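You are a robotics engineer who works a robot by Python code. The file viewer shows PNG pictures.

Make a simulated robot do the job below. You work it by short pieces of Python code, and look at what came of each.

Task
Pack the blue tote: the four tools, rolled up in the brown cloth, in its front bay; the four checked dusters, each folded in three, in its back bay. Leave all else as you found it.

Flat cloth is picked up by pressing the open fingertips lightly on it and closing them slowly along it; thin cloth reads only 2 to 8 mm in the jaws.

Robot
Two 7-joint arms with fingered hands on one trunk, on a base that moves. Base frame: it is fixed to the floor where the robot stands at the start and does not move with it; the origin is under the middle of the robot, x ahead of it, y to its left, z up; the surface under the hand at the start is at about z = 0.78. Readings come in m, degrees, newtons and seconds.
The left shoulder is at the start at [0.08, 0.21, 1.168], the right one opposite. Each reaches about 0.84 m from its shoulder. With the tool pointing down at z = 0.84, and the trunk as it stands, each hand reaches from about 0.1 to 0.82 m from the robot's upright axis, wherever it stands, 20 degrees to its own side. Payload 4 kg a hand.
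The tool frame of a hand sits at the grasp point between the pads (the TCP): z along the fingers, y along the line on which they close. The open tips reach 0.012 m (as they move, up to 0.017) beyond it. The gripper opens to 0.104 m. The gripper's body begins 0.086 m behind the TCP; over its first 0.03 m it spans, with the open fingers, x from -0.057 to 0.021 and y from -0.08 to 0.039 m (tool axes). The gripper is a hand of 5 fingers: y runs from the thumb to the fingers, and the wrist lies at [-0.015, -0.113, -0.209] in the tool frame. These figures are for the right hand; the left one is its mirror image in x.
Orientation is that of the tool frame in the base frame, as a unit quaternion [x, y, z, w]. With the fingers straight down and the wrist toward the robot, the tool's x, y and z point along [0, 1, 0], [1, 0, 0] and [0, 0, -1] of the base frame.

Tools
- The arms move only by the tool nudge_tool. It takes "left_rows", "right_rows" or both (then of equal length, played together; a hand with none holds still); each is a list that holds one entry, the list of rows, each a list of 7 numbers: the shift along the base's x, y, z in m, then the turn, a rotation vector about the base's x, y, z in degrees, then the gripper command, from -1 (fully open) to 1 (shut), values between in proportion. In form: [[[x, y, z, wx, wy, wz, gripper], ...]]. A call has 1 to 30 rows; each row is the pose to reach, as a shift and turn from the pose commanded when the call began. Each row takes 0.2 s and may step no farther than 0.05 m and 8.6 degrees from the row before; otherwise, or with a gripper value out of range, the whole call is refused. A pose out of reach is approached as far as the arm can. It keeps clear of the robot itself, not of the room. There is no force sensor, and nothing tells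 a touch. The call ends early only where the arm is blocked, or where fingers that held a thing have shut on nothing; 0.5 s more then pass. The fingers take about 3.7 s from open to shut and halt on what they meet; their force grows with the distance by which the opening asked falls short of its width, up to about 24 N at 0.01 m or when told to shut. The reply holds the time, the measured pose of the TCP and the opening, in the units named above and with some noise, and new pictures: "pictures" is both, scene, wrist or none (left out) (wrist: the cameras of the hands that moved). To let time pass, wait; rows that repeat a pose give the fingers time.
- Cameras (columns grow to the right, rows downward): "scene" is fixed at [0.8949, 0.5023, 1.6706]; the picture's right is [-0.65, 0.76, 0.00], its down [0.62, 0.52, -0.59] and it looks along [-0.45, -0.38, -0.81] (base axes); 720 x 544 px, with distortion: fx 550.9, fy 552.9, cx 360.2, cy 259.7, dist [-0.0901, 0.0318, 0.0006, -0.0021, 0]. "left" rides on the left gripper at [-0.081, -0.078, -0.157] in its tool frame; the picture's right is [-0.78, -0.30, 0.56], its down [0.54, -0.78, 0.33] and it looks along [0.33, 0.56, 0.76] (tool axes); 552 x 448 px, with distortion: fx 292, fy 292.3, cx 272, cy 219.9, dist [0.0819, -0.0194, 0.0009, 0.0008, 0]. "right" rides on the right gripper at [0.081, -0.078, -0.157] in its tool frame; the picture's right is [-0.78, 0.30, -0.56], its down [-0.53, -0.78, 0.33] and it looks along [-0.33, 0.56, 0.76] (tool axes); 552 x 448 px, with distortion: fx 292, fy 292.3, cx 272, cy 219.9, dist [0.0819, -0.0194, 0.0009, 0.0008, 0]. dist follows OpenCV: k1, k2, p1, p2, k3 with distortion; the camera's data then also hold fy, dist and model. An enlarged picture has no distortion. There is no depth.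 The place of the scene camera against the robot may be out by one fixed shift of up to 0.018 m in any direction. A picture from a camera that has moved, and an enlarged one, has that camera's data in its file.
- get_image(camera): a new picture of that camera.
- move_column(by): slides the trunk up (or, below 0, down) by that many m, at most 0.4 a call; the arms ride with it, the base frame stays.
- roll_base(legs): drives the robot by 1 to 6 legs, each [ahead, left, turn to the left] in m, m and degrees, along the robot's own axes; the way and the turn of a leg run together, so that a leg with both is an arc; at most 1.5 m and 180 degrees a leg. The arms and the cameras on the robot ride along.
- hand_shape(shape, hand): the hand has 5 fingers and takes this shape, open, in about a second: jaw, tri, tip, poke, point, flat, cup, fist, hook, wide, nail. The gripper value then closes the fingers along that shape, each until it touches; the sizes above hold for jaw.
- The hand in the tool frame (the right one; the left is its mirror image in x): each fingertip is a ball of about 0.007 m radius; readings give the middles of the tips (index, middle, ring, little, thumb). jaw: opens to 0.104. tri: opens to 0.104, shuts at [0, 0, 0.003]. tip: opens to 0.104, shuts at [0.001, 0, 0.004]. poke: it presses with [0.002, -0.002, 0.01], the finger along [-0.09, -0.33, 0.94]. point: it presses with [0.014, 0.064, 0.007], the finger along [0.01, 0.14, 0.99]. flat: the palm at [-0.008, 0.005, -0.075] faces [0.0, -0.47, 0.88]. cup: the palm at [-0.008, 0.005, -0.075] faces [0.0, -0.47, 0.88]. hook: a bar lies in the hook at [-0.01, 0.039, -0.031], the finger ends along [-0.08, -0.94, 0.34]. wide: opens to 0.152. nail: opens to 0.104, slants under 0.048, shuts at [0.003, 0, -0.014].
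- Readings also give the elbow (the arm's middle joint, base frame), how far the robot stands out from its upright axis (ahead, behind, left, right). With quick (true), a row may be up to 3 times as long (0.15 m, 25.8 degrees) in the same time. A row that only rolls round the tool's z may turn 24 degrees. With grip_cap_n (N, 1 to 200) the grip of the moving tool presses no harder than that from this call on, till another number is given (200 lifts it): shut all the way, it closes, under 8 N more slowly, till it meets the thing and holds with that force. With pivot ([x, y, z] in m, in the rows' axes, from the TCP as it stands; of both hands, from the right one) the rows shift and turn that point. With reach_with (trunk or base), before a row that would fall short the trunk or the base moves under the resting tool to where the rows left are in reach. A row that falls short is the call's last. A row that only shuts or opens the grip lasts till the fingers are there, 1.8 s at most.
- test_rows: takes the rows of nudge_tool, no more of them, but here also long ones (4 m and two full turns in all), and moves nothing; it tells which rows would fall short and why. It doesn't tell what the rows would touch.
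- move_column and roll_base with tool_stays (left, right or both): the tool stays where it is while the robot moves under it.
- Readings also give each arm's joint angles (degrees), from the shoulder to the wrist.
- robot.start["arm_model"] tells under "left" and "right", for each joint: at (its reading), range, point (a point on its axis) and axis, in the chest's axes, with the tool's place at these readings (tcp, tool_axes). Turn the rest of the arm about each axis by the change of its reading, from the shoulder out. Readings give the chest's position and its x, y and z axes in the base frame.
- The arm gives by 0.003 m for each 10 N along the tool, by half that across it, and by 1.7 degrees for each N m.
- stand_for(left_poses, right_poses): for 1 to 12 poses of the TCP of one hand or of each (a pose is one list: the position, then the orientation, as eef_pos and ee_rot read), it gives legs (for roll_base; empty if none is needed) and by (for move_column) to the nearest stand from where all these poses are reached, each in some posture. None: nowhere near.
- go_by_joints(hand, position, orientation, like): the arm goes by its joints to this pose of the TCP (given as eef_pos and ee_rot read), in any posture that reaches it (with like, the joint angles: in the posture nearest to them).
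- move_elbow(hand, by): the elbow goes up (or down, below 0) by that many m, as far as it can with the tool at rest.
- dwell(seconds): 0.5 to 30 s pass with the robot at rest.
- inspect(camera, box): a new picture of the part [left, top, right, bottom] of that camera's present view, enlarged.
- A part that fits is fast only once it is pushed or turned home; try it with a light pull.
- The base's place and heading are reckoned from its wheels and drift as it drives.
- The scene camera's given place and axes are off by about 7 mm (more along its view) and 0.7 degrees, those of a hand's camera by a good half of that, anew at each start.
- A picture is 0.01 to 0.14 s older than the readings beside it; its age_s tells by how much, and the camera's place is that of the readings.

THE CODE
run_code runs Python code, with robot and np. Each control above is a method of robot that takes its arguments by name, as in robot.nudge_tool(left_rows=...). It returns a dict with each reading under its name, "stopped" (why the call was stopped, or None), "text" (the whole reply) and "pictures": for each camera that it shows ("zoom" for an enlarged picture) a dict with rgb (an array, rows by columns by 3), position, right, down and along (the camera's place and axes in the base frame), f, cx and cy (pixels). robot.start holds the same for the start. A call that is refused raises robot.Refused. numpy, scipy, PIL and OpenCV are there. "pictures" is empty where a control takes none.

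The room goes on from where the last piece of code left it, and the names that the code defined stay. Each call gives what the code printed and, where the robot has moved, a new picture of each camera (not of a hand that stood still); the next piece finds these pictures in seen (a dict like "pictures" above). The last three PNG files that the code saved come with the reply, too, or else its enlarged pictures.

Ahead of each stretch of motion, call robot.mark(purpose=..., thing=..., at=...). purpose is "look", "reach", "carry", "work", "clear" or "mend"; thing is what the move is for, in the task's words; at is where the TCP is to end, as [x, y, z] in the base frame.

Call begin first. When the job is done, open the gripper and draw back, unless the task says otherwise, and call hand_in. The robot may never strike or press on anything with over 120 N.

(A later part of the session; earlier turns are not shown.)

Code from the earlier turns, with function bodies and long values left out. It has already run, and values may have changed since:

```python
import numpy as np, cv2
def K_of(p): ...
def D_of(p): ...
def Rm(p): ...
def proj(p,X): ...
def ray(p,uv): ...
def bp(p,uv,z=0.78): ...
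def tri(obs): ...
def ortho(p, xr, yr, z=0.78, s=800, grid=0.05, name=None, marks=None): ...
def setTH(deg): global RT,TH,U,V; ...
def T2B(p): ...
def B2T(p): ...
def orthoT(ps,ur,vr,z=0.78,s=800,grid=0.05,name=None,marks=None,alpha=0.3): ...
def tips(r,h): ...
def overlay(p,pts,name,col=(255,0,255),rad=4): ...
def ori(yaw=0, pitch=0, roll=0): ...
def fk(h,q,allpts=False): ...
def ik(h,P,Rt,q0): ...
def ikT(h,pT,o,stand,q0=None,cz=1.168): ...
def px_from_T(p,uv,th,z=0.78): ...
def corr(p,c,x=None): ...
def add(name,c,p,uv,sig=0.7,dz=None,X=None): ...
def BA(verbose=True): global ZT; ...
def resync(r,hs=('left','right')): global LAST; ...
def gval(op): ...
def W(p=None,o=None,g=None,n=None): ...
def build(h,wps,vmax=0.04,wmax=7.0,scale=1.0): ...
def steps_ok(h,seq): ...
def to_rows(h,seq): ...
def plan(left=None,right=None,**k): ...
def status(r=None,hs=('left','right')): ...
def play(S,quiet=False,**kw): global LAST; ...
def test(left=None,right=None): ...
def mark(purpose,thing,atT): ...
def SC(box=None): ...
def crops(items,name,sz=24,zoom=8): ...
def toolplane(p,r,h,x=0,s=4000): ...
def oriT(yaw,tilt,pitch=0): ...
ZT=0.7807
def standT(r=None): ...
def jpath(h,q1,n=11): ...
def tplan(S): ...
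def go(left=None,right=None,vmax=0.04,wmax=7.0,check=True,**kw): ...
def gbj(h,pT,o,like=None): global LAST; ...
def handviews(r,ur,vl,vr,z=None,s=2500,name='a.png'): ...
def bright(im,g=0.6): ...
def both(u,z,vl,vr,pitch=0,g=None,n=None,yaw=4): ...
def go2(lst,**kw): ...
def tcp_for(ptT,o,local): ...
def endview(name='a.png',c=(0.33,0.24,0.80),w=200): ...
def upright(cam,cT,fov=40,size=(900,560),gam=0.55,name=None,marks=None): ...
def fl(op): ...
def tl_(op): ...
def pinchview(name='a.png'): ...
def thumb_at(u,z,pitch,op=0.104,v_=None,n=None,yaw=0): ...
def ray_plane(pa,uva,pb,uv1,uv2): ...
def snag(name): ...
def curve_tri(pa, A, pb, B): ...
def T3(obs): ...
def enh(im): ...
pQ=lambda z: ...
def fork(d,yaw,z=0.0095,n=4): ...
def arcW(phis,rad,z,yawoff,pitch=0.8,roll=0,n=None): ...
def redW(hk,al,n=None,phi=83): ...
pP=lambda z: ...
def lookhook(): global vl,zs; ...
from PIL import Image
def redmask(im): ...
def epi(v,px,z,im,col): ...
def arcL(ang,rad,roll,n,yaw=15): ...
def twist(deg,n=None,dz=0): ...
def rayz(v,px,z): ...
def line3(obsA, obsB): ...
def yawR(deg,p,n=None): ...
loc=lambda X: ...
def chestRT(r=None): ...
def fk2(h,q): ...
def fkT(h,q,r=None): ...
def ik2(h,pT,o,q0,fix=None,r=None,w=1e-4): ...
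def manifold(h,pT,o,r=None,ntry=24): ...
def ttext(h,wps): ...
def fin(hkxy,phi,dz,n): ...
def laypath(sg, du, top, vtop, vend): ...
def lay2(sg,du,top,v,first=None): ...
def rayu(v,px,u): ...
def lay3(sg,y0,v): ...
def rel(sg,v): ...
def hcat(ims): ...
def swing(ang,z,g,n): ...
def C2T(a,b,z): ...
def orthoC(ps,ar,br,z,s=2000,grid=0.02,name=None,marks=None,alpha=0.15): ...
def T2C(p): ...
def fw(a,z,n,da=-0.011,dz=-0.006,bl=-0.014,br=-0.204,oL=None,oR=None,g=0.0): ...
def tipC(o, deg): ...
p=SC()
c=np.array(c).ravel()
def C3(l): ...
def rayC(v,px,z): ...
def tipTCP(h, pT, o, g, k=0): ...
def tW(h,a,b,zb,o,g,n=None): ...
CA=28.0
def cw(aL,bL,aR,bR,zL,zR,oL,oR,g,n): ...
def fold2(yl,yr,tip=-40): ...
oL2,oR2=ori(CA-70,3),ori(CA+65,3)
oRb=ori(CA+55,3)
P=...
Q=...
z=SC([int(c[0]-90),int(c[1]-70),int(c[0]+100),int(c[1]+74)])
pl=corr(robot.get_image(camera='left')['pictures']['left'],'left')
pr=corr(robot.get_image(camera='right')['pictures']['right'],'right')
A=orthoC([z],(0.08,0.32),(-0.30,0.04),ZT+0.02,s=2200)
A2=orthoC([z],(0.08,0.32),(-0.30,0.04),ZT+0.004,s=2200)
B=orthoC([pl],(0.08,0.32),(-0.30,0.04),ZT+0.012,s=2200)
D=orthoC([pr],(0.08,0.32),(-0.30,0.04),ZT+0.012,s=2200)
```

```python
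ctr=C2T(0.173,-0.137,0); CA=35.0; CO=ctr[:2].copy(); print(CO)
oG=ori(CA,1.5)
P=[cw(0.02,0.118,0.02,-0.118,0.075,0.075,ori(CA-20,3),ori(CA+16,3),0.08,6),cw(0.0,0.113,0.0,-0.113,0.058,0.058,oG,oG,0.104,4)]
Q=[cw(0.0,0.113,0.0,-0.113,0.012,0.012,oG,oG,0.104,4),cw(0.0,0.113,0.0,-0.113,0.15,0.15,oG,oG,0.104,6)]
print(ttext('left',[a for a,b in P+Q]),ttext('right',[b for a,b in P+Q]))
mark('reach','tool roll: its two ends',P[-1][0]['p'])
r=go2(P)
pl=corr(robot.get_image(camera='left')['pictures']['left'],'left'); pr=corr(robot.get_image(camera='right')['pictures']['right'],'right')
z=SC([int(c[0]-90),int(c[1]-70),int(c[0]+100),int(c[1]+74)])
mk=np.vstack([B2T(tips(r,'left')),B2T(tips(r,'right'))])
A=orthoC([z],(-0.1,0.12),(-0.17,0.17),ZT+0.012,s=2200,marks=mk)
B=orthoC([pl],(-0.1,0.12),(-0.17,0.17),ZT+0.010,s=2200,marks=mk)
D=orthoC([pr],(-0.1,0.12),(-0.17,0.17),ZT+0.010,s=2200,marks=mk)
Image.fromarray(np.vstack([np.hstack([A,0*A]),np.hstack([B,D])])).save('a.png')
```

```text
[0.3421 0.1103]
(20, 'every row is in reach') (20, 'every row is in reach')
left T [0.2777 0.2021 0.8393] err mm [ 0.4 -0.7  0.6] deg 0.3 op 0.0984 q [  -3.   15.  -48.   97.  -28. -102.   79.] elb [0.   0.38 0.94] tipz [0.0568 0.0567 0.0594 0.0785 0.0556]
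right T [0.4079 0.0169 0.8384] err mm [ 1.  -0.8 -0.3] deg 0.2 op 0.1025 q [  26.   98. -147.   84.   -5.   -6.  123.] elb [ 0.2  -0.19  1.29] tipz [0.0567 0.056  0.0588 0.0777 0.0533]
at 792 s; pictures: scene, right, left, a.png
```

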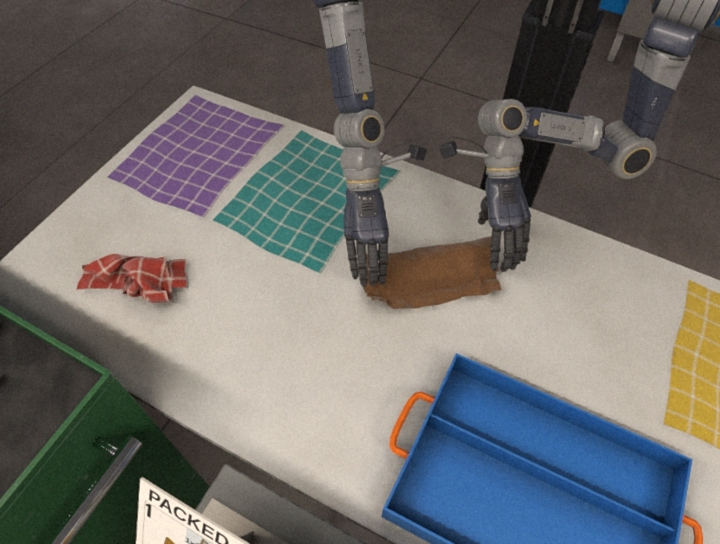

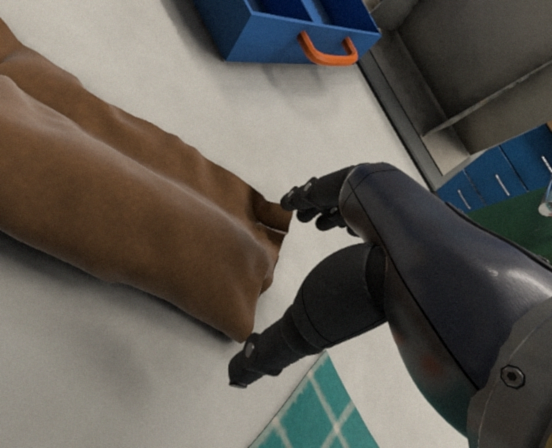

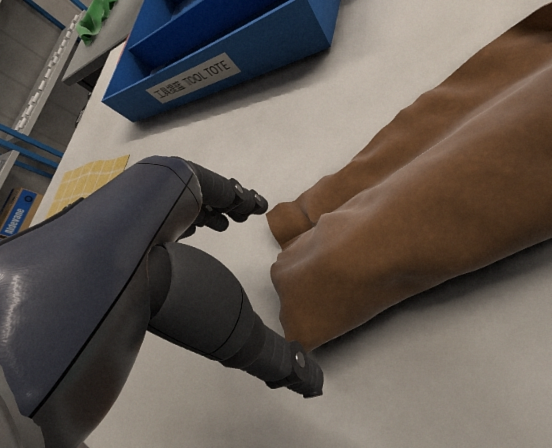

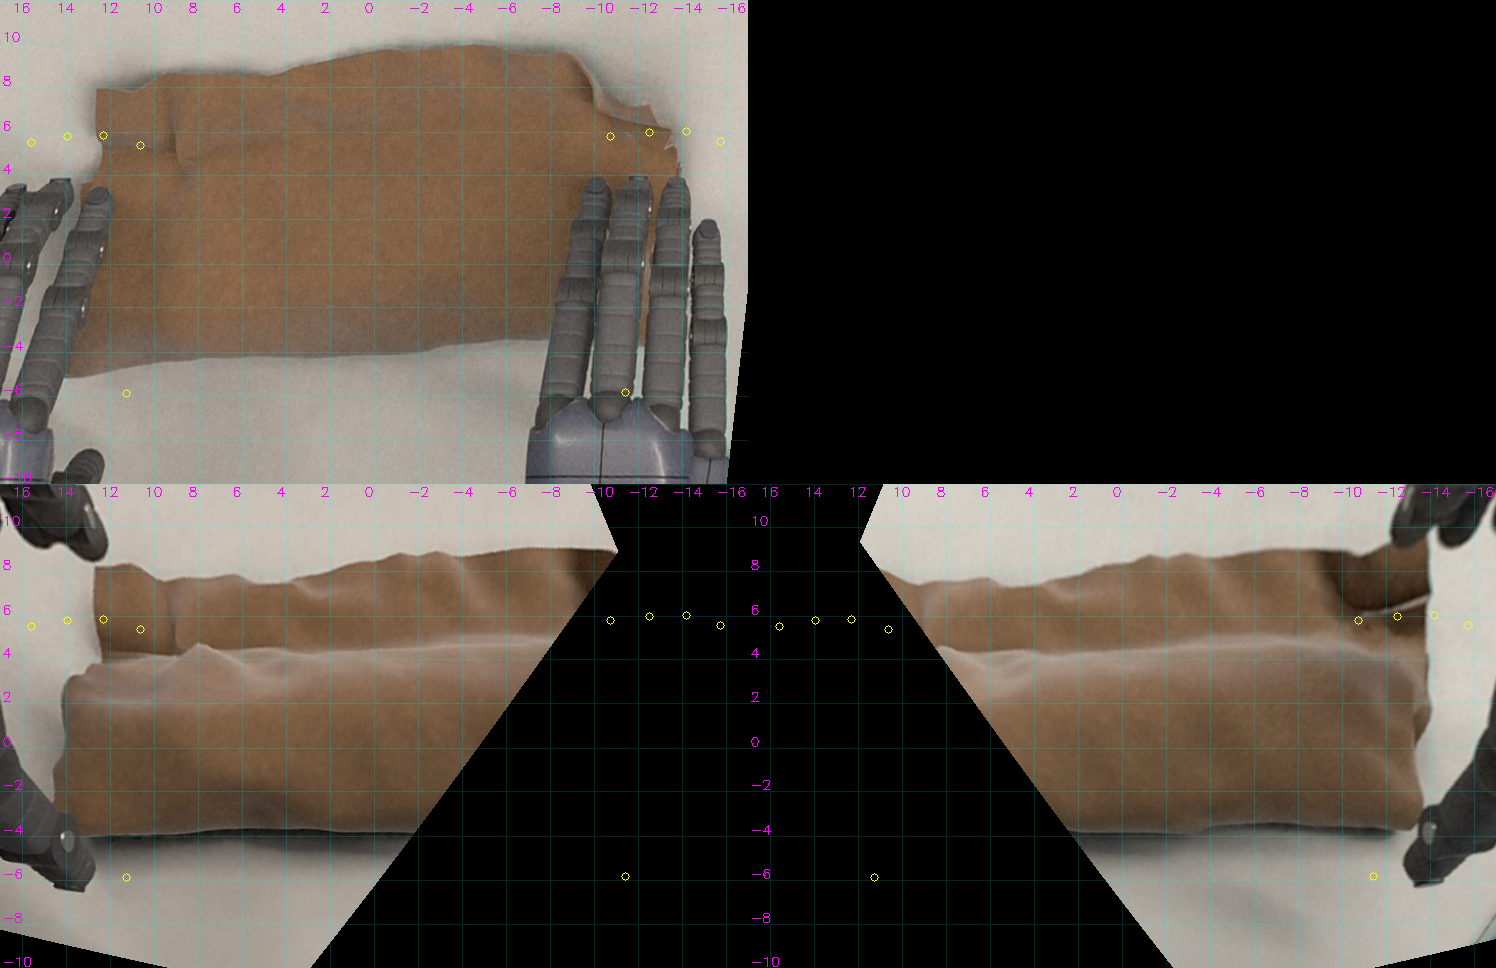

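```python
oG=ori(CA,1.0)
P=[cw(0.002,0.110,0.004,-0.111,0.0135,0.0135,oG,oG,0.104,5),
   cw(0.000,0.110,0.002,-0.111,0.0130,0.0130,oG,oG,0.05,8),
   cw(0.000,0.109,0.002,-0.110,0.0125,0.0125,ori(CA,2.5),ori(CA,2.5),0.0,11),
   cw(0.000,0.109,0.002,-0.110,0.0125,0.0125,ori(CA,2.5),ori(CA,2.5),0.0,2)]
T=[cw(0.0,0.11,0.0,-0.11,0.0125,0.0125,oG,oG,0.104,3),cw(0.0,0.11,0.0,-0.11,0.14,0.14,oG,oG,0.104,4),
   both(0.37,ZT+0.15,0.153+0.11,0.153-0.11,2,0.104,8,yaw=0),both(0.475,ZT+0.14,0.153+0.11,0.153-0.11,2,0.104,5,yaw=0),both(0.475,ZT+0.025,0.153+0.11,0.153-0.11,0,0.104,5,yaw=0)]
tl,tr=ttext('left',[a for a,b in T]),ttext('right',[b for a,b in T]); print(tl,tr)
if 'every' in tl[1] and 'every' in tr[1]:
    mark('reach','tool roll: gather its two ends',P[-1][0]['p'])
    r=go2(P,grip_cap_n=20)
    pinchview('a.png')
    z=SC([int(c[0]-90),int(c[1]-70),int(c[0]+100),int(c[1]+74)]); Image.fromarray(bright(z['rgb'],0.7)).save('c.png')
```

```text
(25, 'every row is in reach') (25, 'every row is in reach')
left T [0.279  0.1991 0.7941] err mm [-0.5 -0.4  0.9] deg 0.2 op 0.0056 q [ -2.  12. -50.  90. -30. -94.  84.] elb [-0.01  0.38  0.94] tipz [0.0091 0.0112 0.0133 0.0254 0.0141]
right T [0.4072 0.0202 0.793 ] err mm [ 0.4 -1.1 -0.2] deg 0.2 op 0.0141 q [  27.   88. -145.   78.   -8.   -8.  119.] elb [ 0.21 -0.2   1.24] tipz [0.0085 0.0092 0.0116 0.0247 0.0129]
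at 802 s; pictures: scene, right, left, a.png, c.png
```

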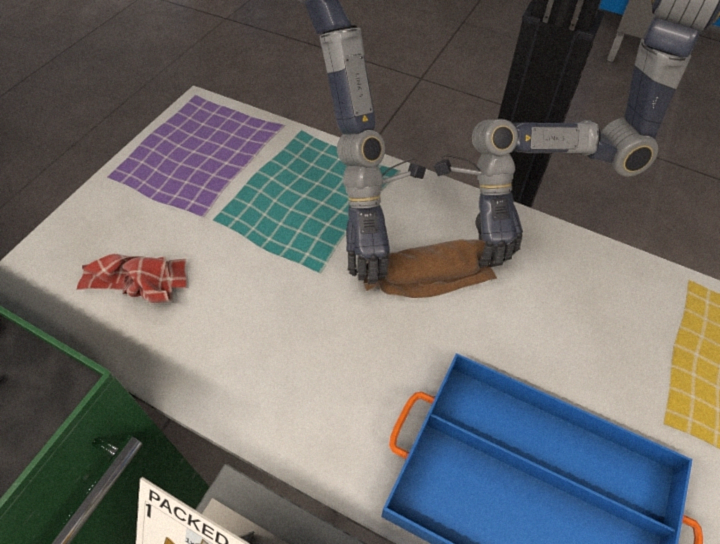

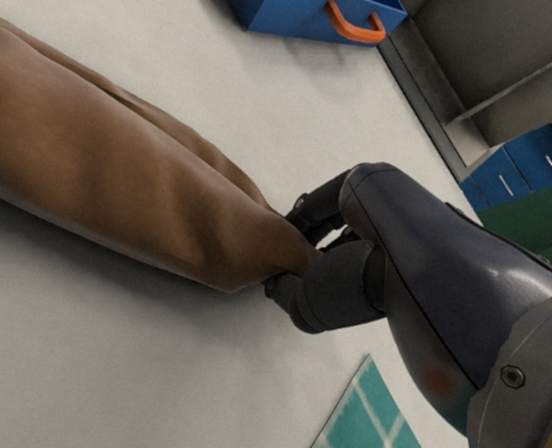

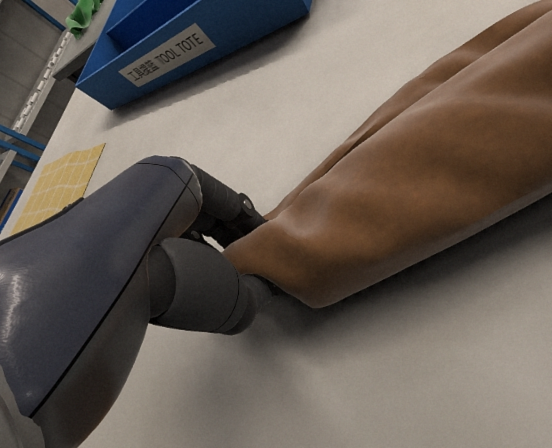

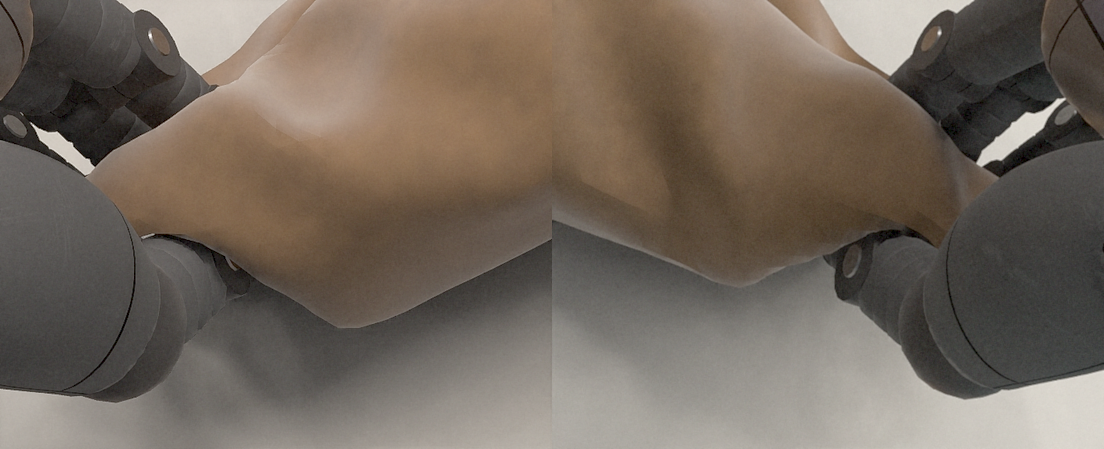

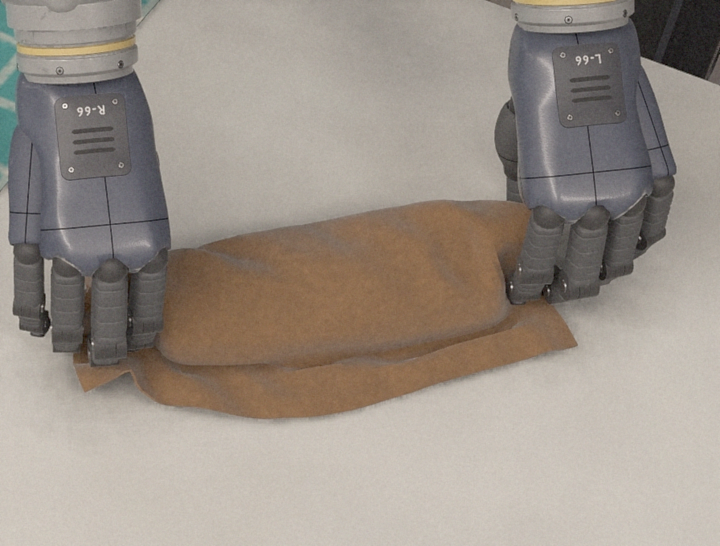

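```python
oG2=ori(CA,2.5)
mark('carry','tool roll',C2T(0,0.109,ZT+0.045))
r=go2([cw(0.0,0.109,0.002,-0.110,0.020,0.020,oG2,oG2,0.0,3),cw(0.0,0.109,0.002,-0.110,0.045,0.045,oG2,oG2,0.0,5)])
vl=upright('left',C2T(0.0,0.03,ZT+0.03),fov=75,size=(1100,620),name='a.png')
vr=upright('right',C2T(0.0,-0.03,ZT+0.03),fov=75,size=(1100,620),name='b.png')
z=SC([int(c[0]-90),int(c[1]-70),int(c[0]+100),int(c[1]+74)]); Image.fromarray(bright(z['rgb'],0.7)).save('c.png')
```

```text
left T [0.2794 0.199  0.8255] err mm [-0.1 -0.5 -0.2] deg 0.2 op 0.0052 q [  -3.   14.  -50.   94.  -29. -100.   81.] elb [0.   0.38 0.94] tipz [0.0408 0.0433 0.0459 0.0577 0.0443]
right T [0.4068 0.0203 0.8252] err mm [-0.  -1.  -0.5] deg 0.3 op 0.0104 q [  26.   94. -146.   83.   -4.   -7.  120.] elb [ 0.2  -0.2   1.28] tipz [0.0412 0.0414 0.045  0.0566 0.0444]
at 805 s; pictures: scene, right, left, a.png, b.png, c.png
```

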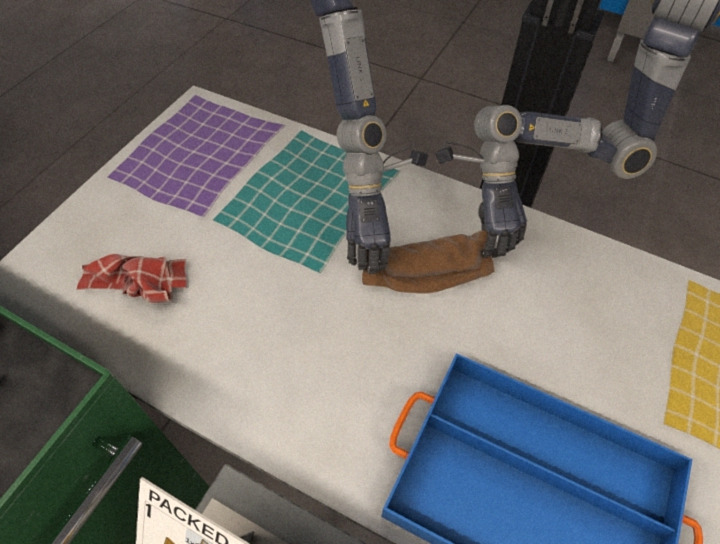

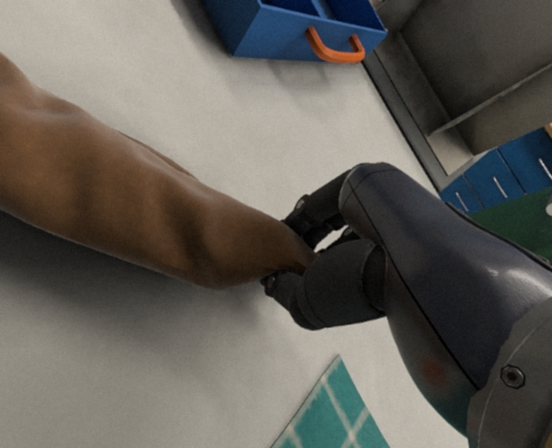

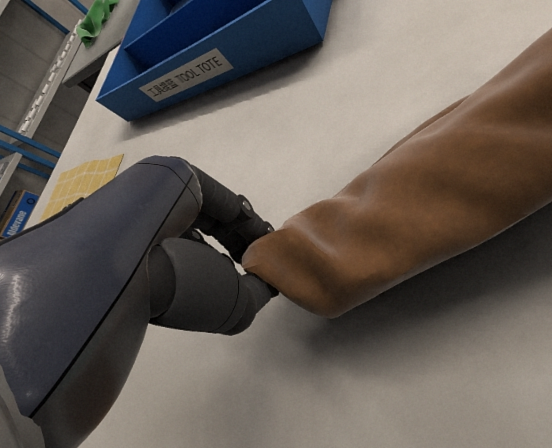

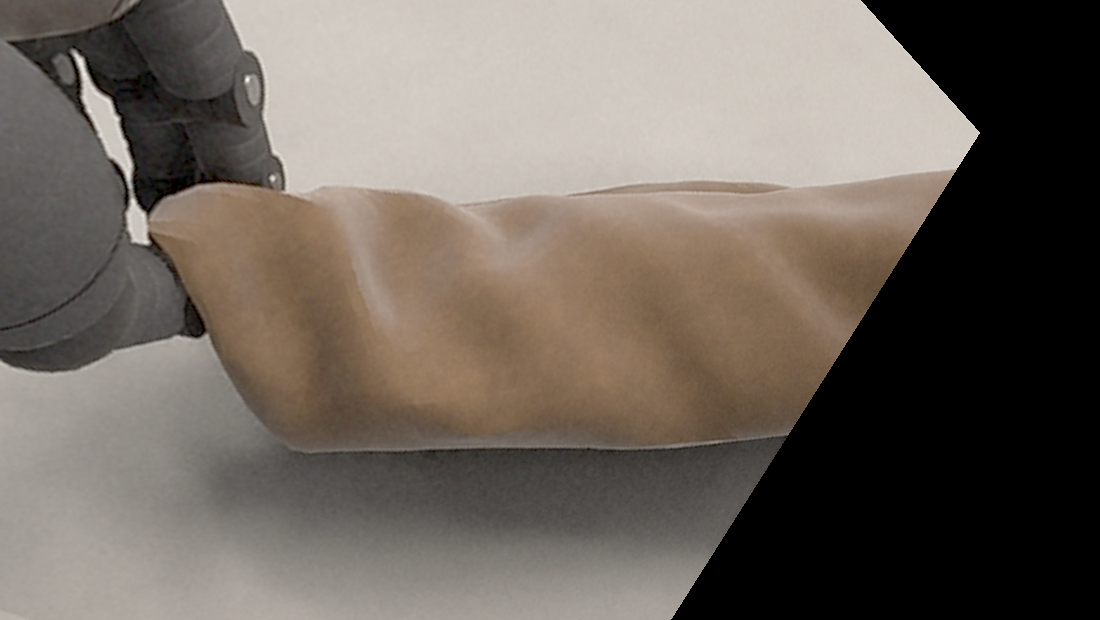

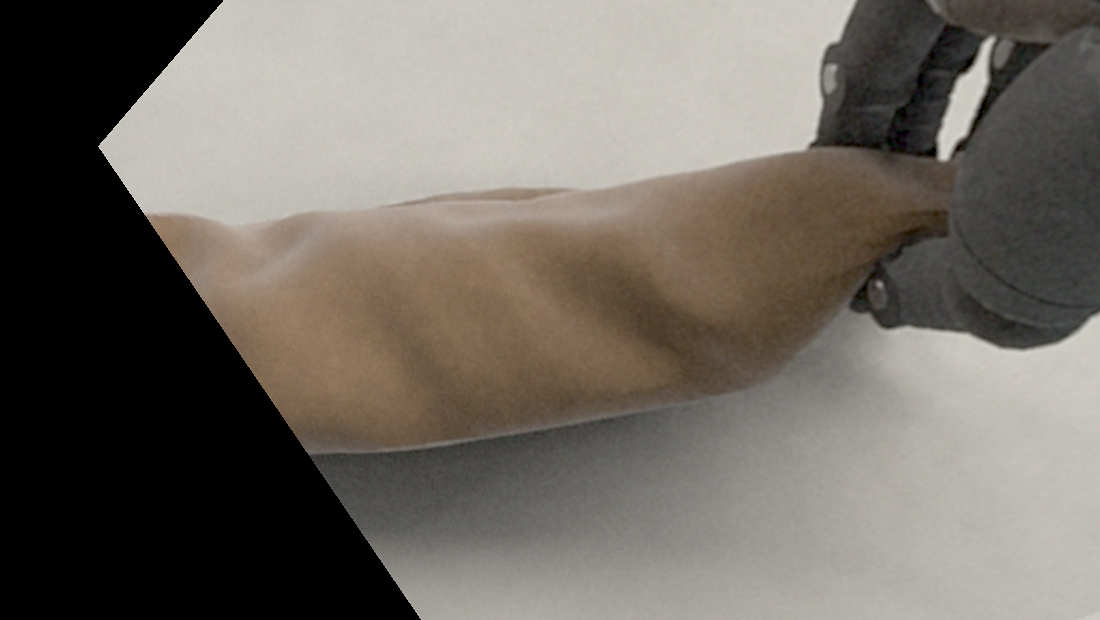

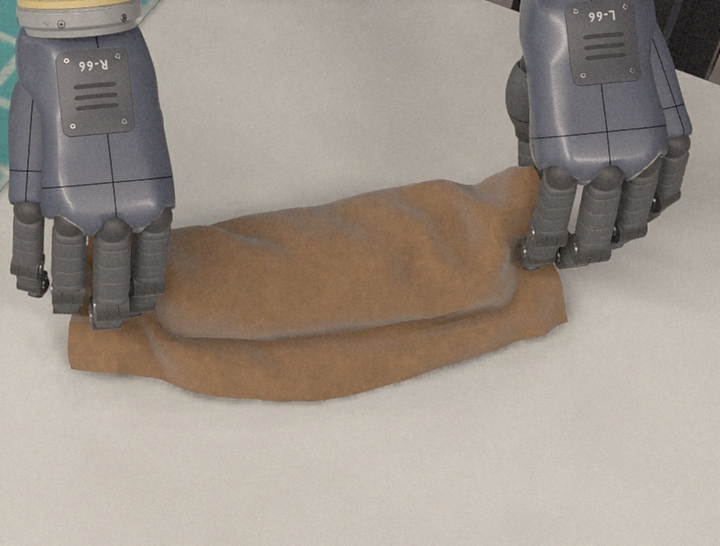

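```python
pinchview('a.png')
cl=np.array(proj(p,T2B(C2T(0,0.1,ZT+0.04)))).ravel(); cr=np.array(proj(p,T2B(C2T(0,-0.1,ZT+0.04)))).ravel()
z1=SC([int(cl[0]-45),int(cl[1]-30),int(cl[0]+35),int(cl[1]+40)]); z2=SC([int(cr[0]-35),int(cr[1]-30),int(cr[0]+45),int(cr[1]+40)])
Image.fromarray(bright(hcat([z2['rgb'],z1['rgb']]),0.65)).save('b.png')
print(C3([(vl,(500,250)),(vr,(255,255))]))
for zz in (0.0,0.01,0.02,0.03): print(zz,rayC(vl,(640,448),zz),rayC(vr,(400,450),zz),rayC(z,(350,197),zz))
```

```text
[0.0066 0.0418 0.0501]
0.0 [-0.0274  0.0049  0.    ] [-0.0277  0.0139  0.    ] [-0.0674  0.0309  0.    ]
0.01 [-0.0303  0.0062  0.01  ] [-0.0307  0.0119  0.01  ] [-0.0599  0.0281  0.01  ]
0.02 [-0.0332  0.0074  0.02  ] [-0.0337  0.0099  0.02  ] [-0.0523  0.0253  0.02  ]
0.03 [-0.0362  0.0087  0.03  ] [-0.0367  0.0078  0.03  ] [-0.0447  0.0224  0.03  ]
at 805 s; pictures: a.png, b.png
```

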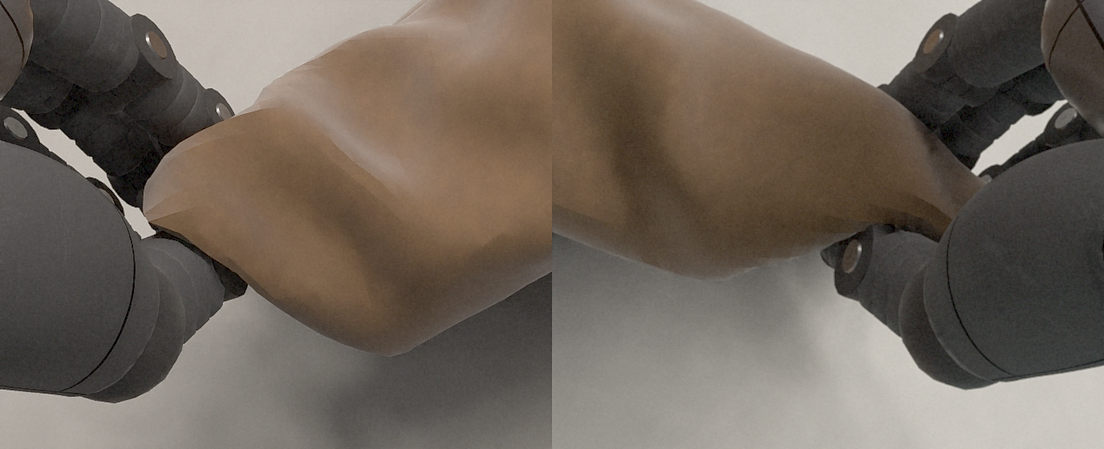

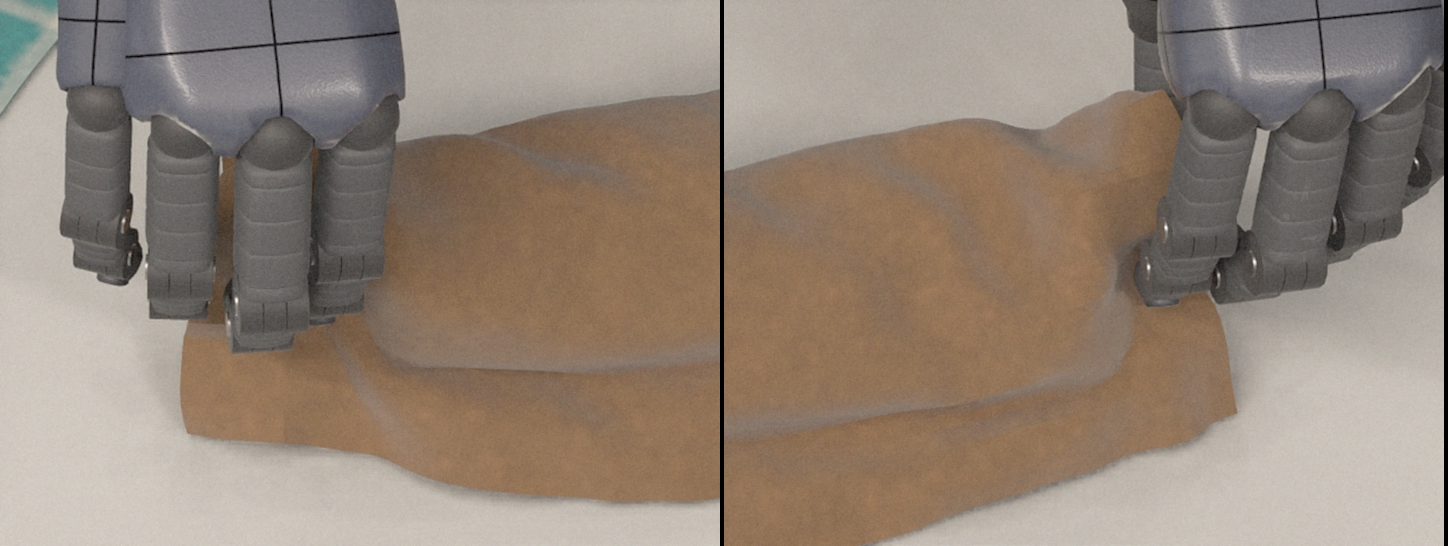

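```python
r=go2([cw(0.0,0.107,0.002,-0.109,0.065,0.065,oG2,oG2,0.0,5)],grip_cap_n=24)
pinchview('a.png')
vl=upright('left',C2T(0.0,0.03,ZT+0.05),fov=75,size=(1100,620),name='b.png')
vr=upright('right',C2T(0.0,-0.03,ZT+0.05),fov=75,size=(1100,620))
z=SC([int(c[0]-90),int(c[1]-70),int(c[0]+100),int(c[1]+74)]); Image.fromarray(bright(z['rgb'],0.7)).save('c.png')
```

```text
left T [0.2807 0.197  0.846 ] err mm [ 0.  -0.9  0.3] deg 0.2 op 0.0004 q [  -4.   16.  -49.   96.  -28. -103.   80.] elb [0.01 0.37 0.94] tipz [0.0614 0.0636 0.0645 0.0777 0.0677]
right T [0.4068 0.0209 0.8451] err mm [ 0.6 -1.2 -0.6] deg 0.2 op 0.007 q [  26.   98. -146.   85.   -2.   -7.  120.] elb [ 0.2  -0.19  1.3 ] tipz [0.0605 0.0602 0.0639 0.0774 0.0643]
at 807 s; pictures: scene, right, left, a.png, b.png, c.png
```

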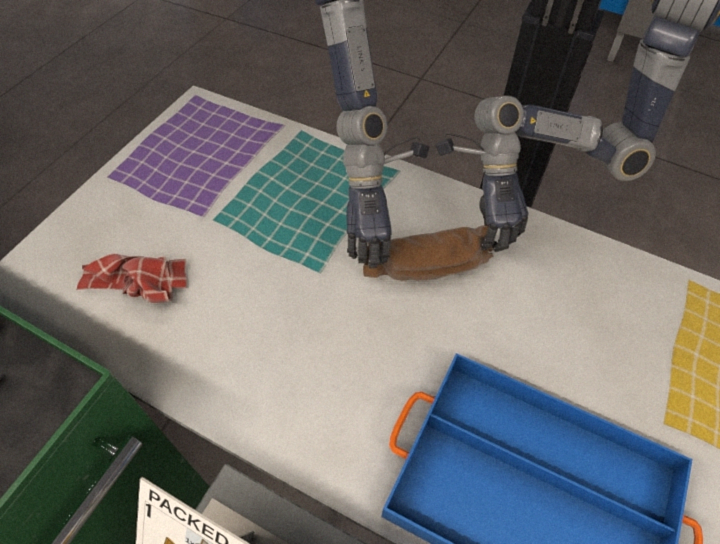

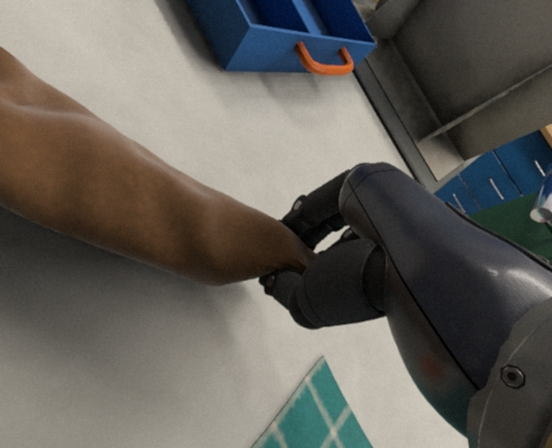

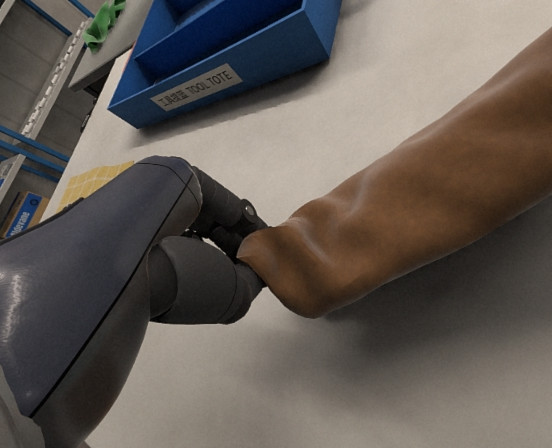

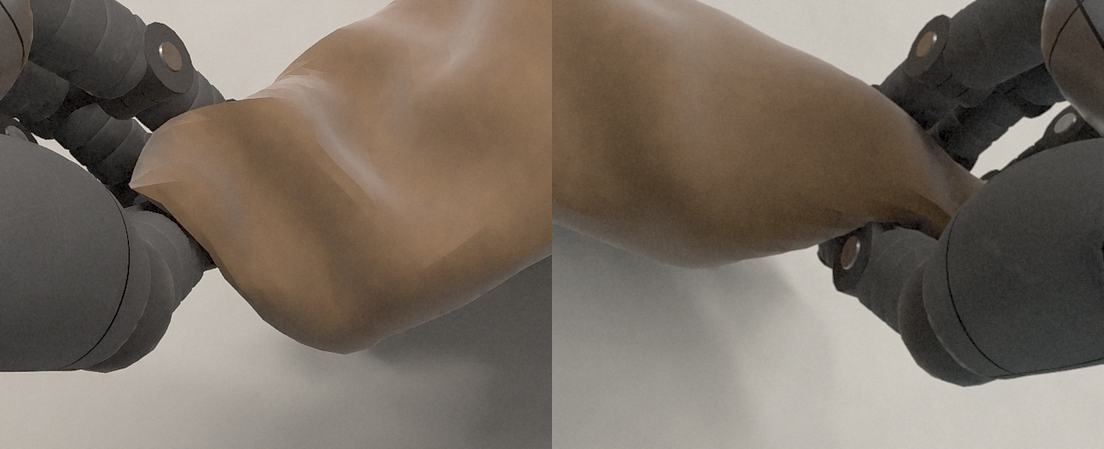

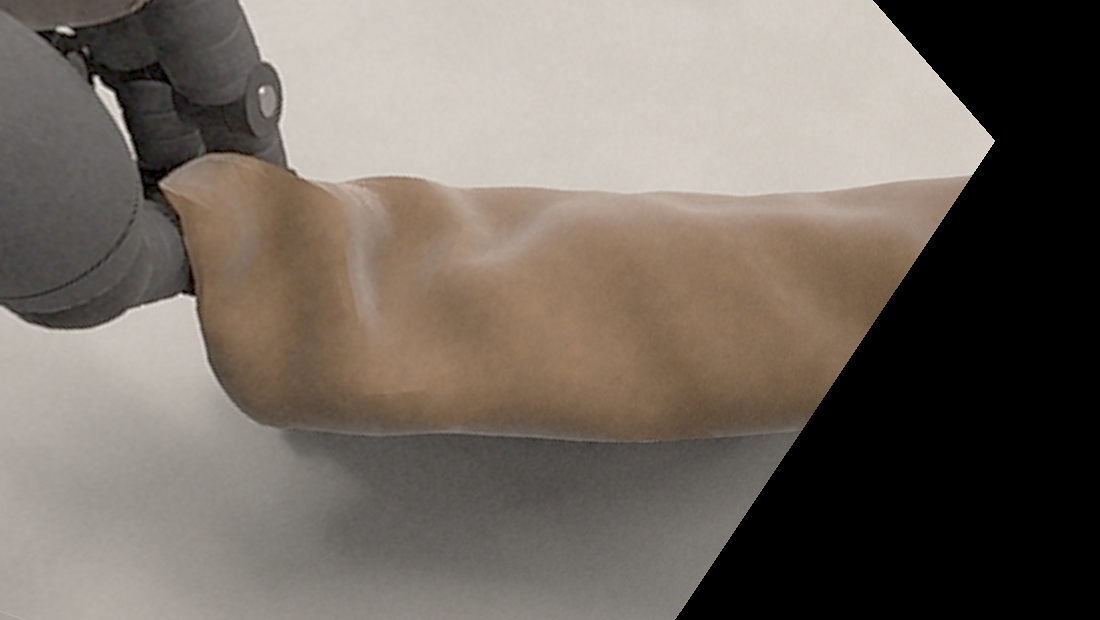

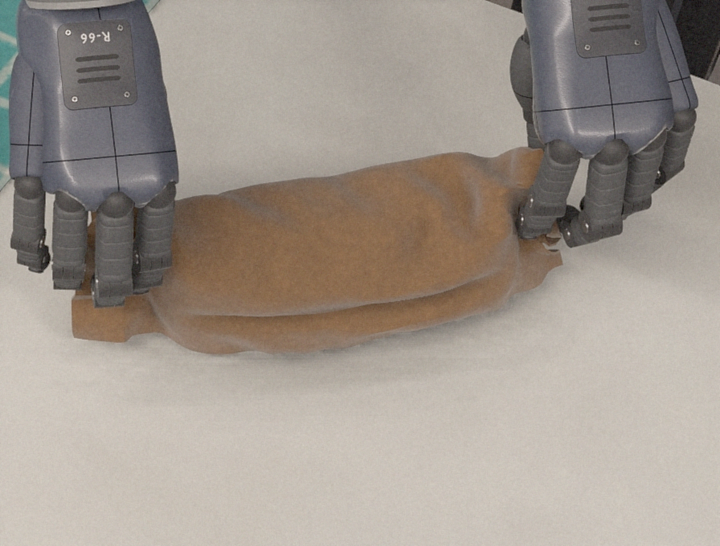

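```python
def rw(cu,cv,ang,z,half=0.108,g=0.0,n=None,pitch=2.5,gl=None,zl=None):
    s,c_=np.sin(np.radians(ang)),np.cos(np.radians(ang))
    return W((cu-half*s,cv+half*c_,ZT+(z if zl is None else zl)),ori(ang,pitch),g if gl is None else gl,n),W((cu+half*s,cv-half*c_,ZT+z),ori(ang,pitch),g,n)
P=[rw(0.352,0.115,33,0.063,n=2),rw(0.390,0.131,26,0.052,n=5),rw(0.408,0.138,22,0.034,n=4),rw(0.413,0.140,21,0.020,n=3)]
mark('mend','tool roll: set down with the tail under it, to grip anew',P[-1][0]['p'])
r=go2(P)
CA=21.0; CO=np.array([0.413,0.140])
pinchview('a.png')
c=np.array(proj(p,T2B(C2T(0,0,ZT+0.02)))).ravel()
vl=upright('left',C2T(0.0,0.05,ZT+0.02),fov=75,size=(1100,620),name='b.png')
z=SC([int(c[0]-95),int(c[1]-75),int(c[0]+95),int(c[1]+69)]); Image.fromarray(bright(z['rgb'],0.7)).save('c.png')
```

```text
left T [0.3741 0.2404 0.8009] err mm [-0.2 -0.4  0.2] deg 0.3 op 0.0004 q [ 10.  19. -47.  84. -20. -77.  61.] elb [0.02 0.39 0.95] tipz [0.0155 0.0185 0.0194 0.0326 0.0241]
right T [0.4524 0.0383 0.8005] err mm [ 0.7 -0.9 -0.2] deg 0.4 op 0.0059 q [  19.   88. -143.   72.   29.  -15.   99.] elb [ 0.22 -0.16  1.24] tipz [0.0147 0.0156 0.0198 0.0328 0.0184]
at 813 s; pictures: scene, right, left, a.png, b.png, c.png
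```

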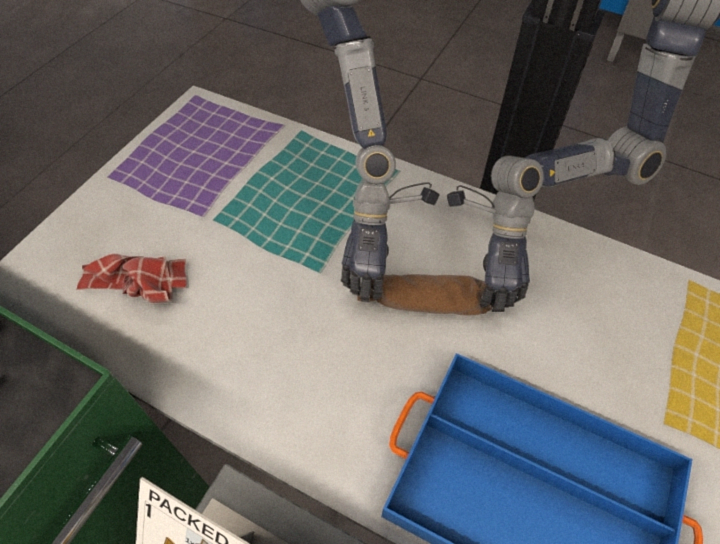

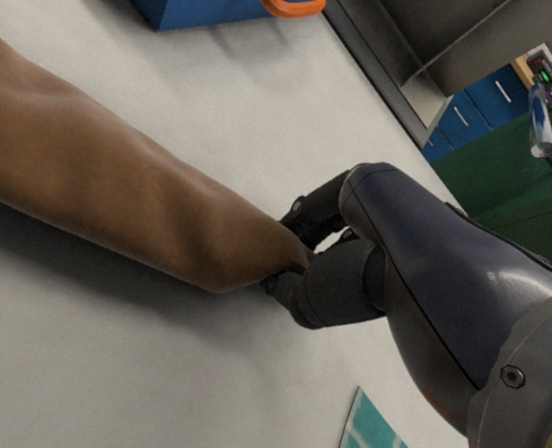

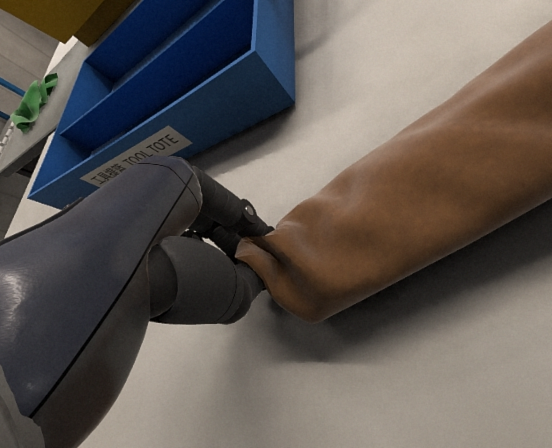

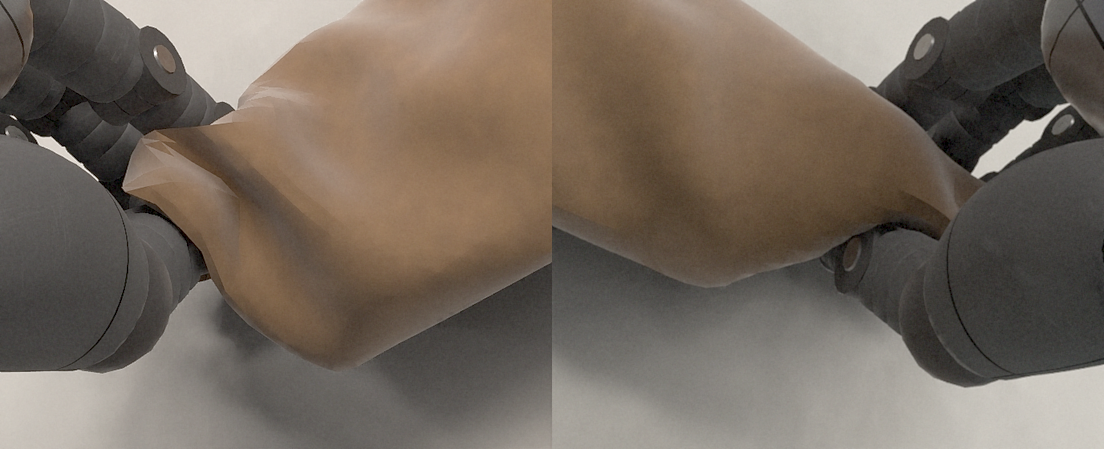

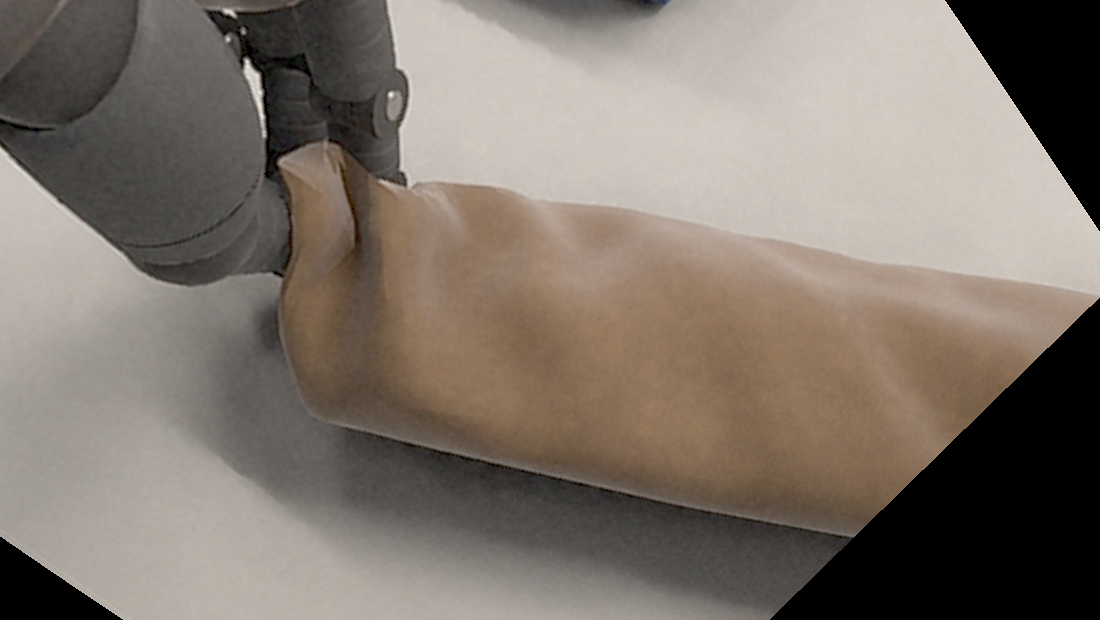

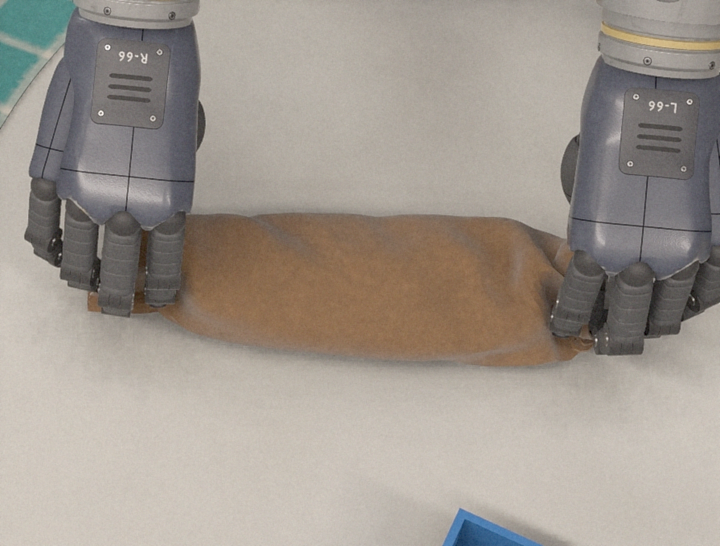

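```python
mark('mend','tool roll: grip its left end deeper',C2T(0,0.108,ZT+0.02))
r=go(left=[W(C2T(0.0,0.109,ZT+0.022),ori(CA,2),0.09,9)])
pl=corr(robot.get_image(camera='left')['pictures']['left'],'left')
zl=corr(robot.inspect(camera='left',box=[170,150,430,380])['pictures']['zoom'],'left')
z=SC([int(c[0]-10),int(c[1]-40),int(c[0]+90),int(c[1]+40)]); Image.fromarray(bright(z['rgb'],0.7)).save('c.png')
mk=B2T(tips(r,'left'))
A=orthoC([z],(-0.07,0.08),(0.0,0.17),ZT+0.015,s=4000,marks=mk,grid=0.01)
B=orthoC([pl,zl],(-0.07,0.08),(0.0,0.17),ZT+0.015,s=4000,marks=mk,grid=0.01)
Image.fromarray(np.hstack([A,B])).save('a.png')
vl=upright('left',C2T(0.0,0.08,ZT+0.02),fov=60,size=(1100,700),name='b.png')
```

```text
left T [0.3744 0.2419 0.8023] err mm [ 0.5  0.1 -0.4] deg 0.4 op 0.0903 q [ 10.  19. -47.  85. -20. -77.  60.] elb [0.02 0.39 0.95] tipz [0.0201 0.0198 0.0242 0.0404 0.0161]
at 819 s; pictures: scene, left, c.png, a.png, b.png
```

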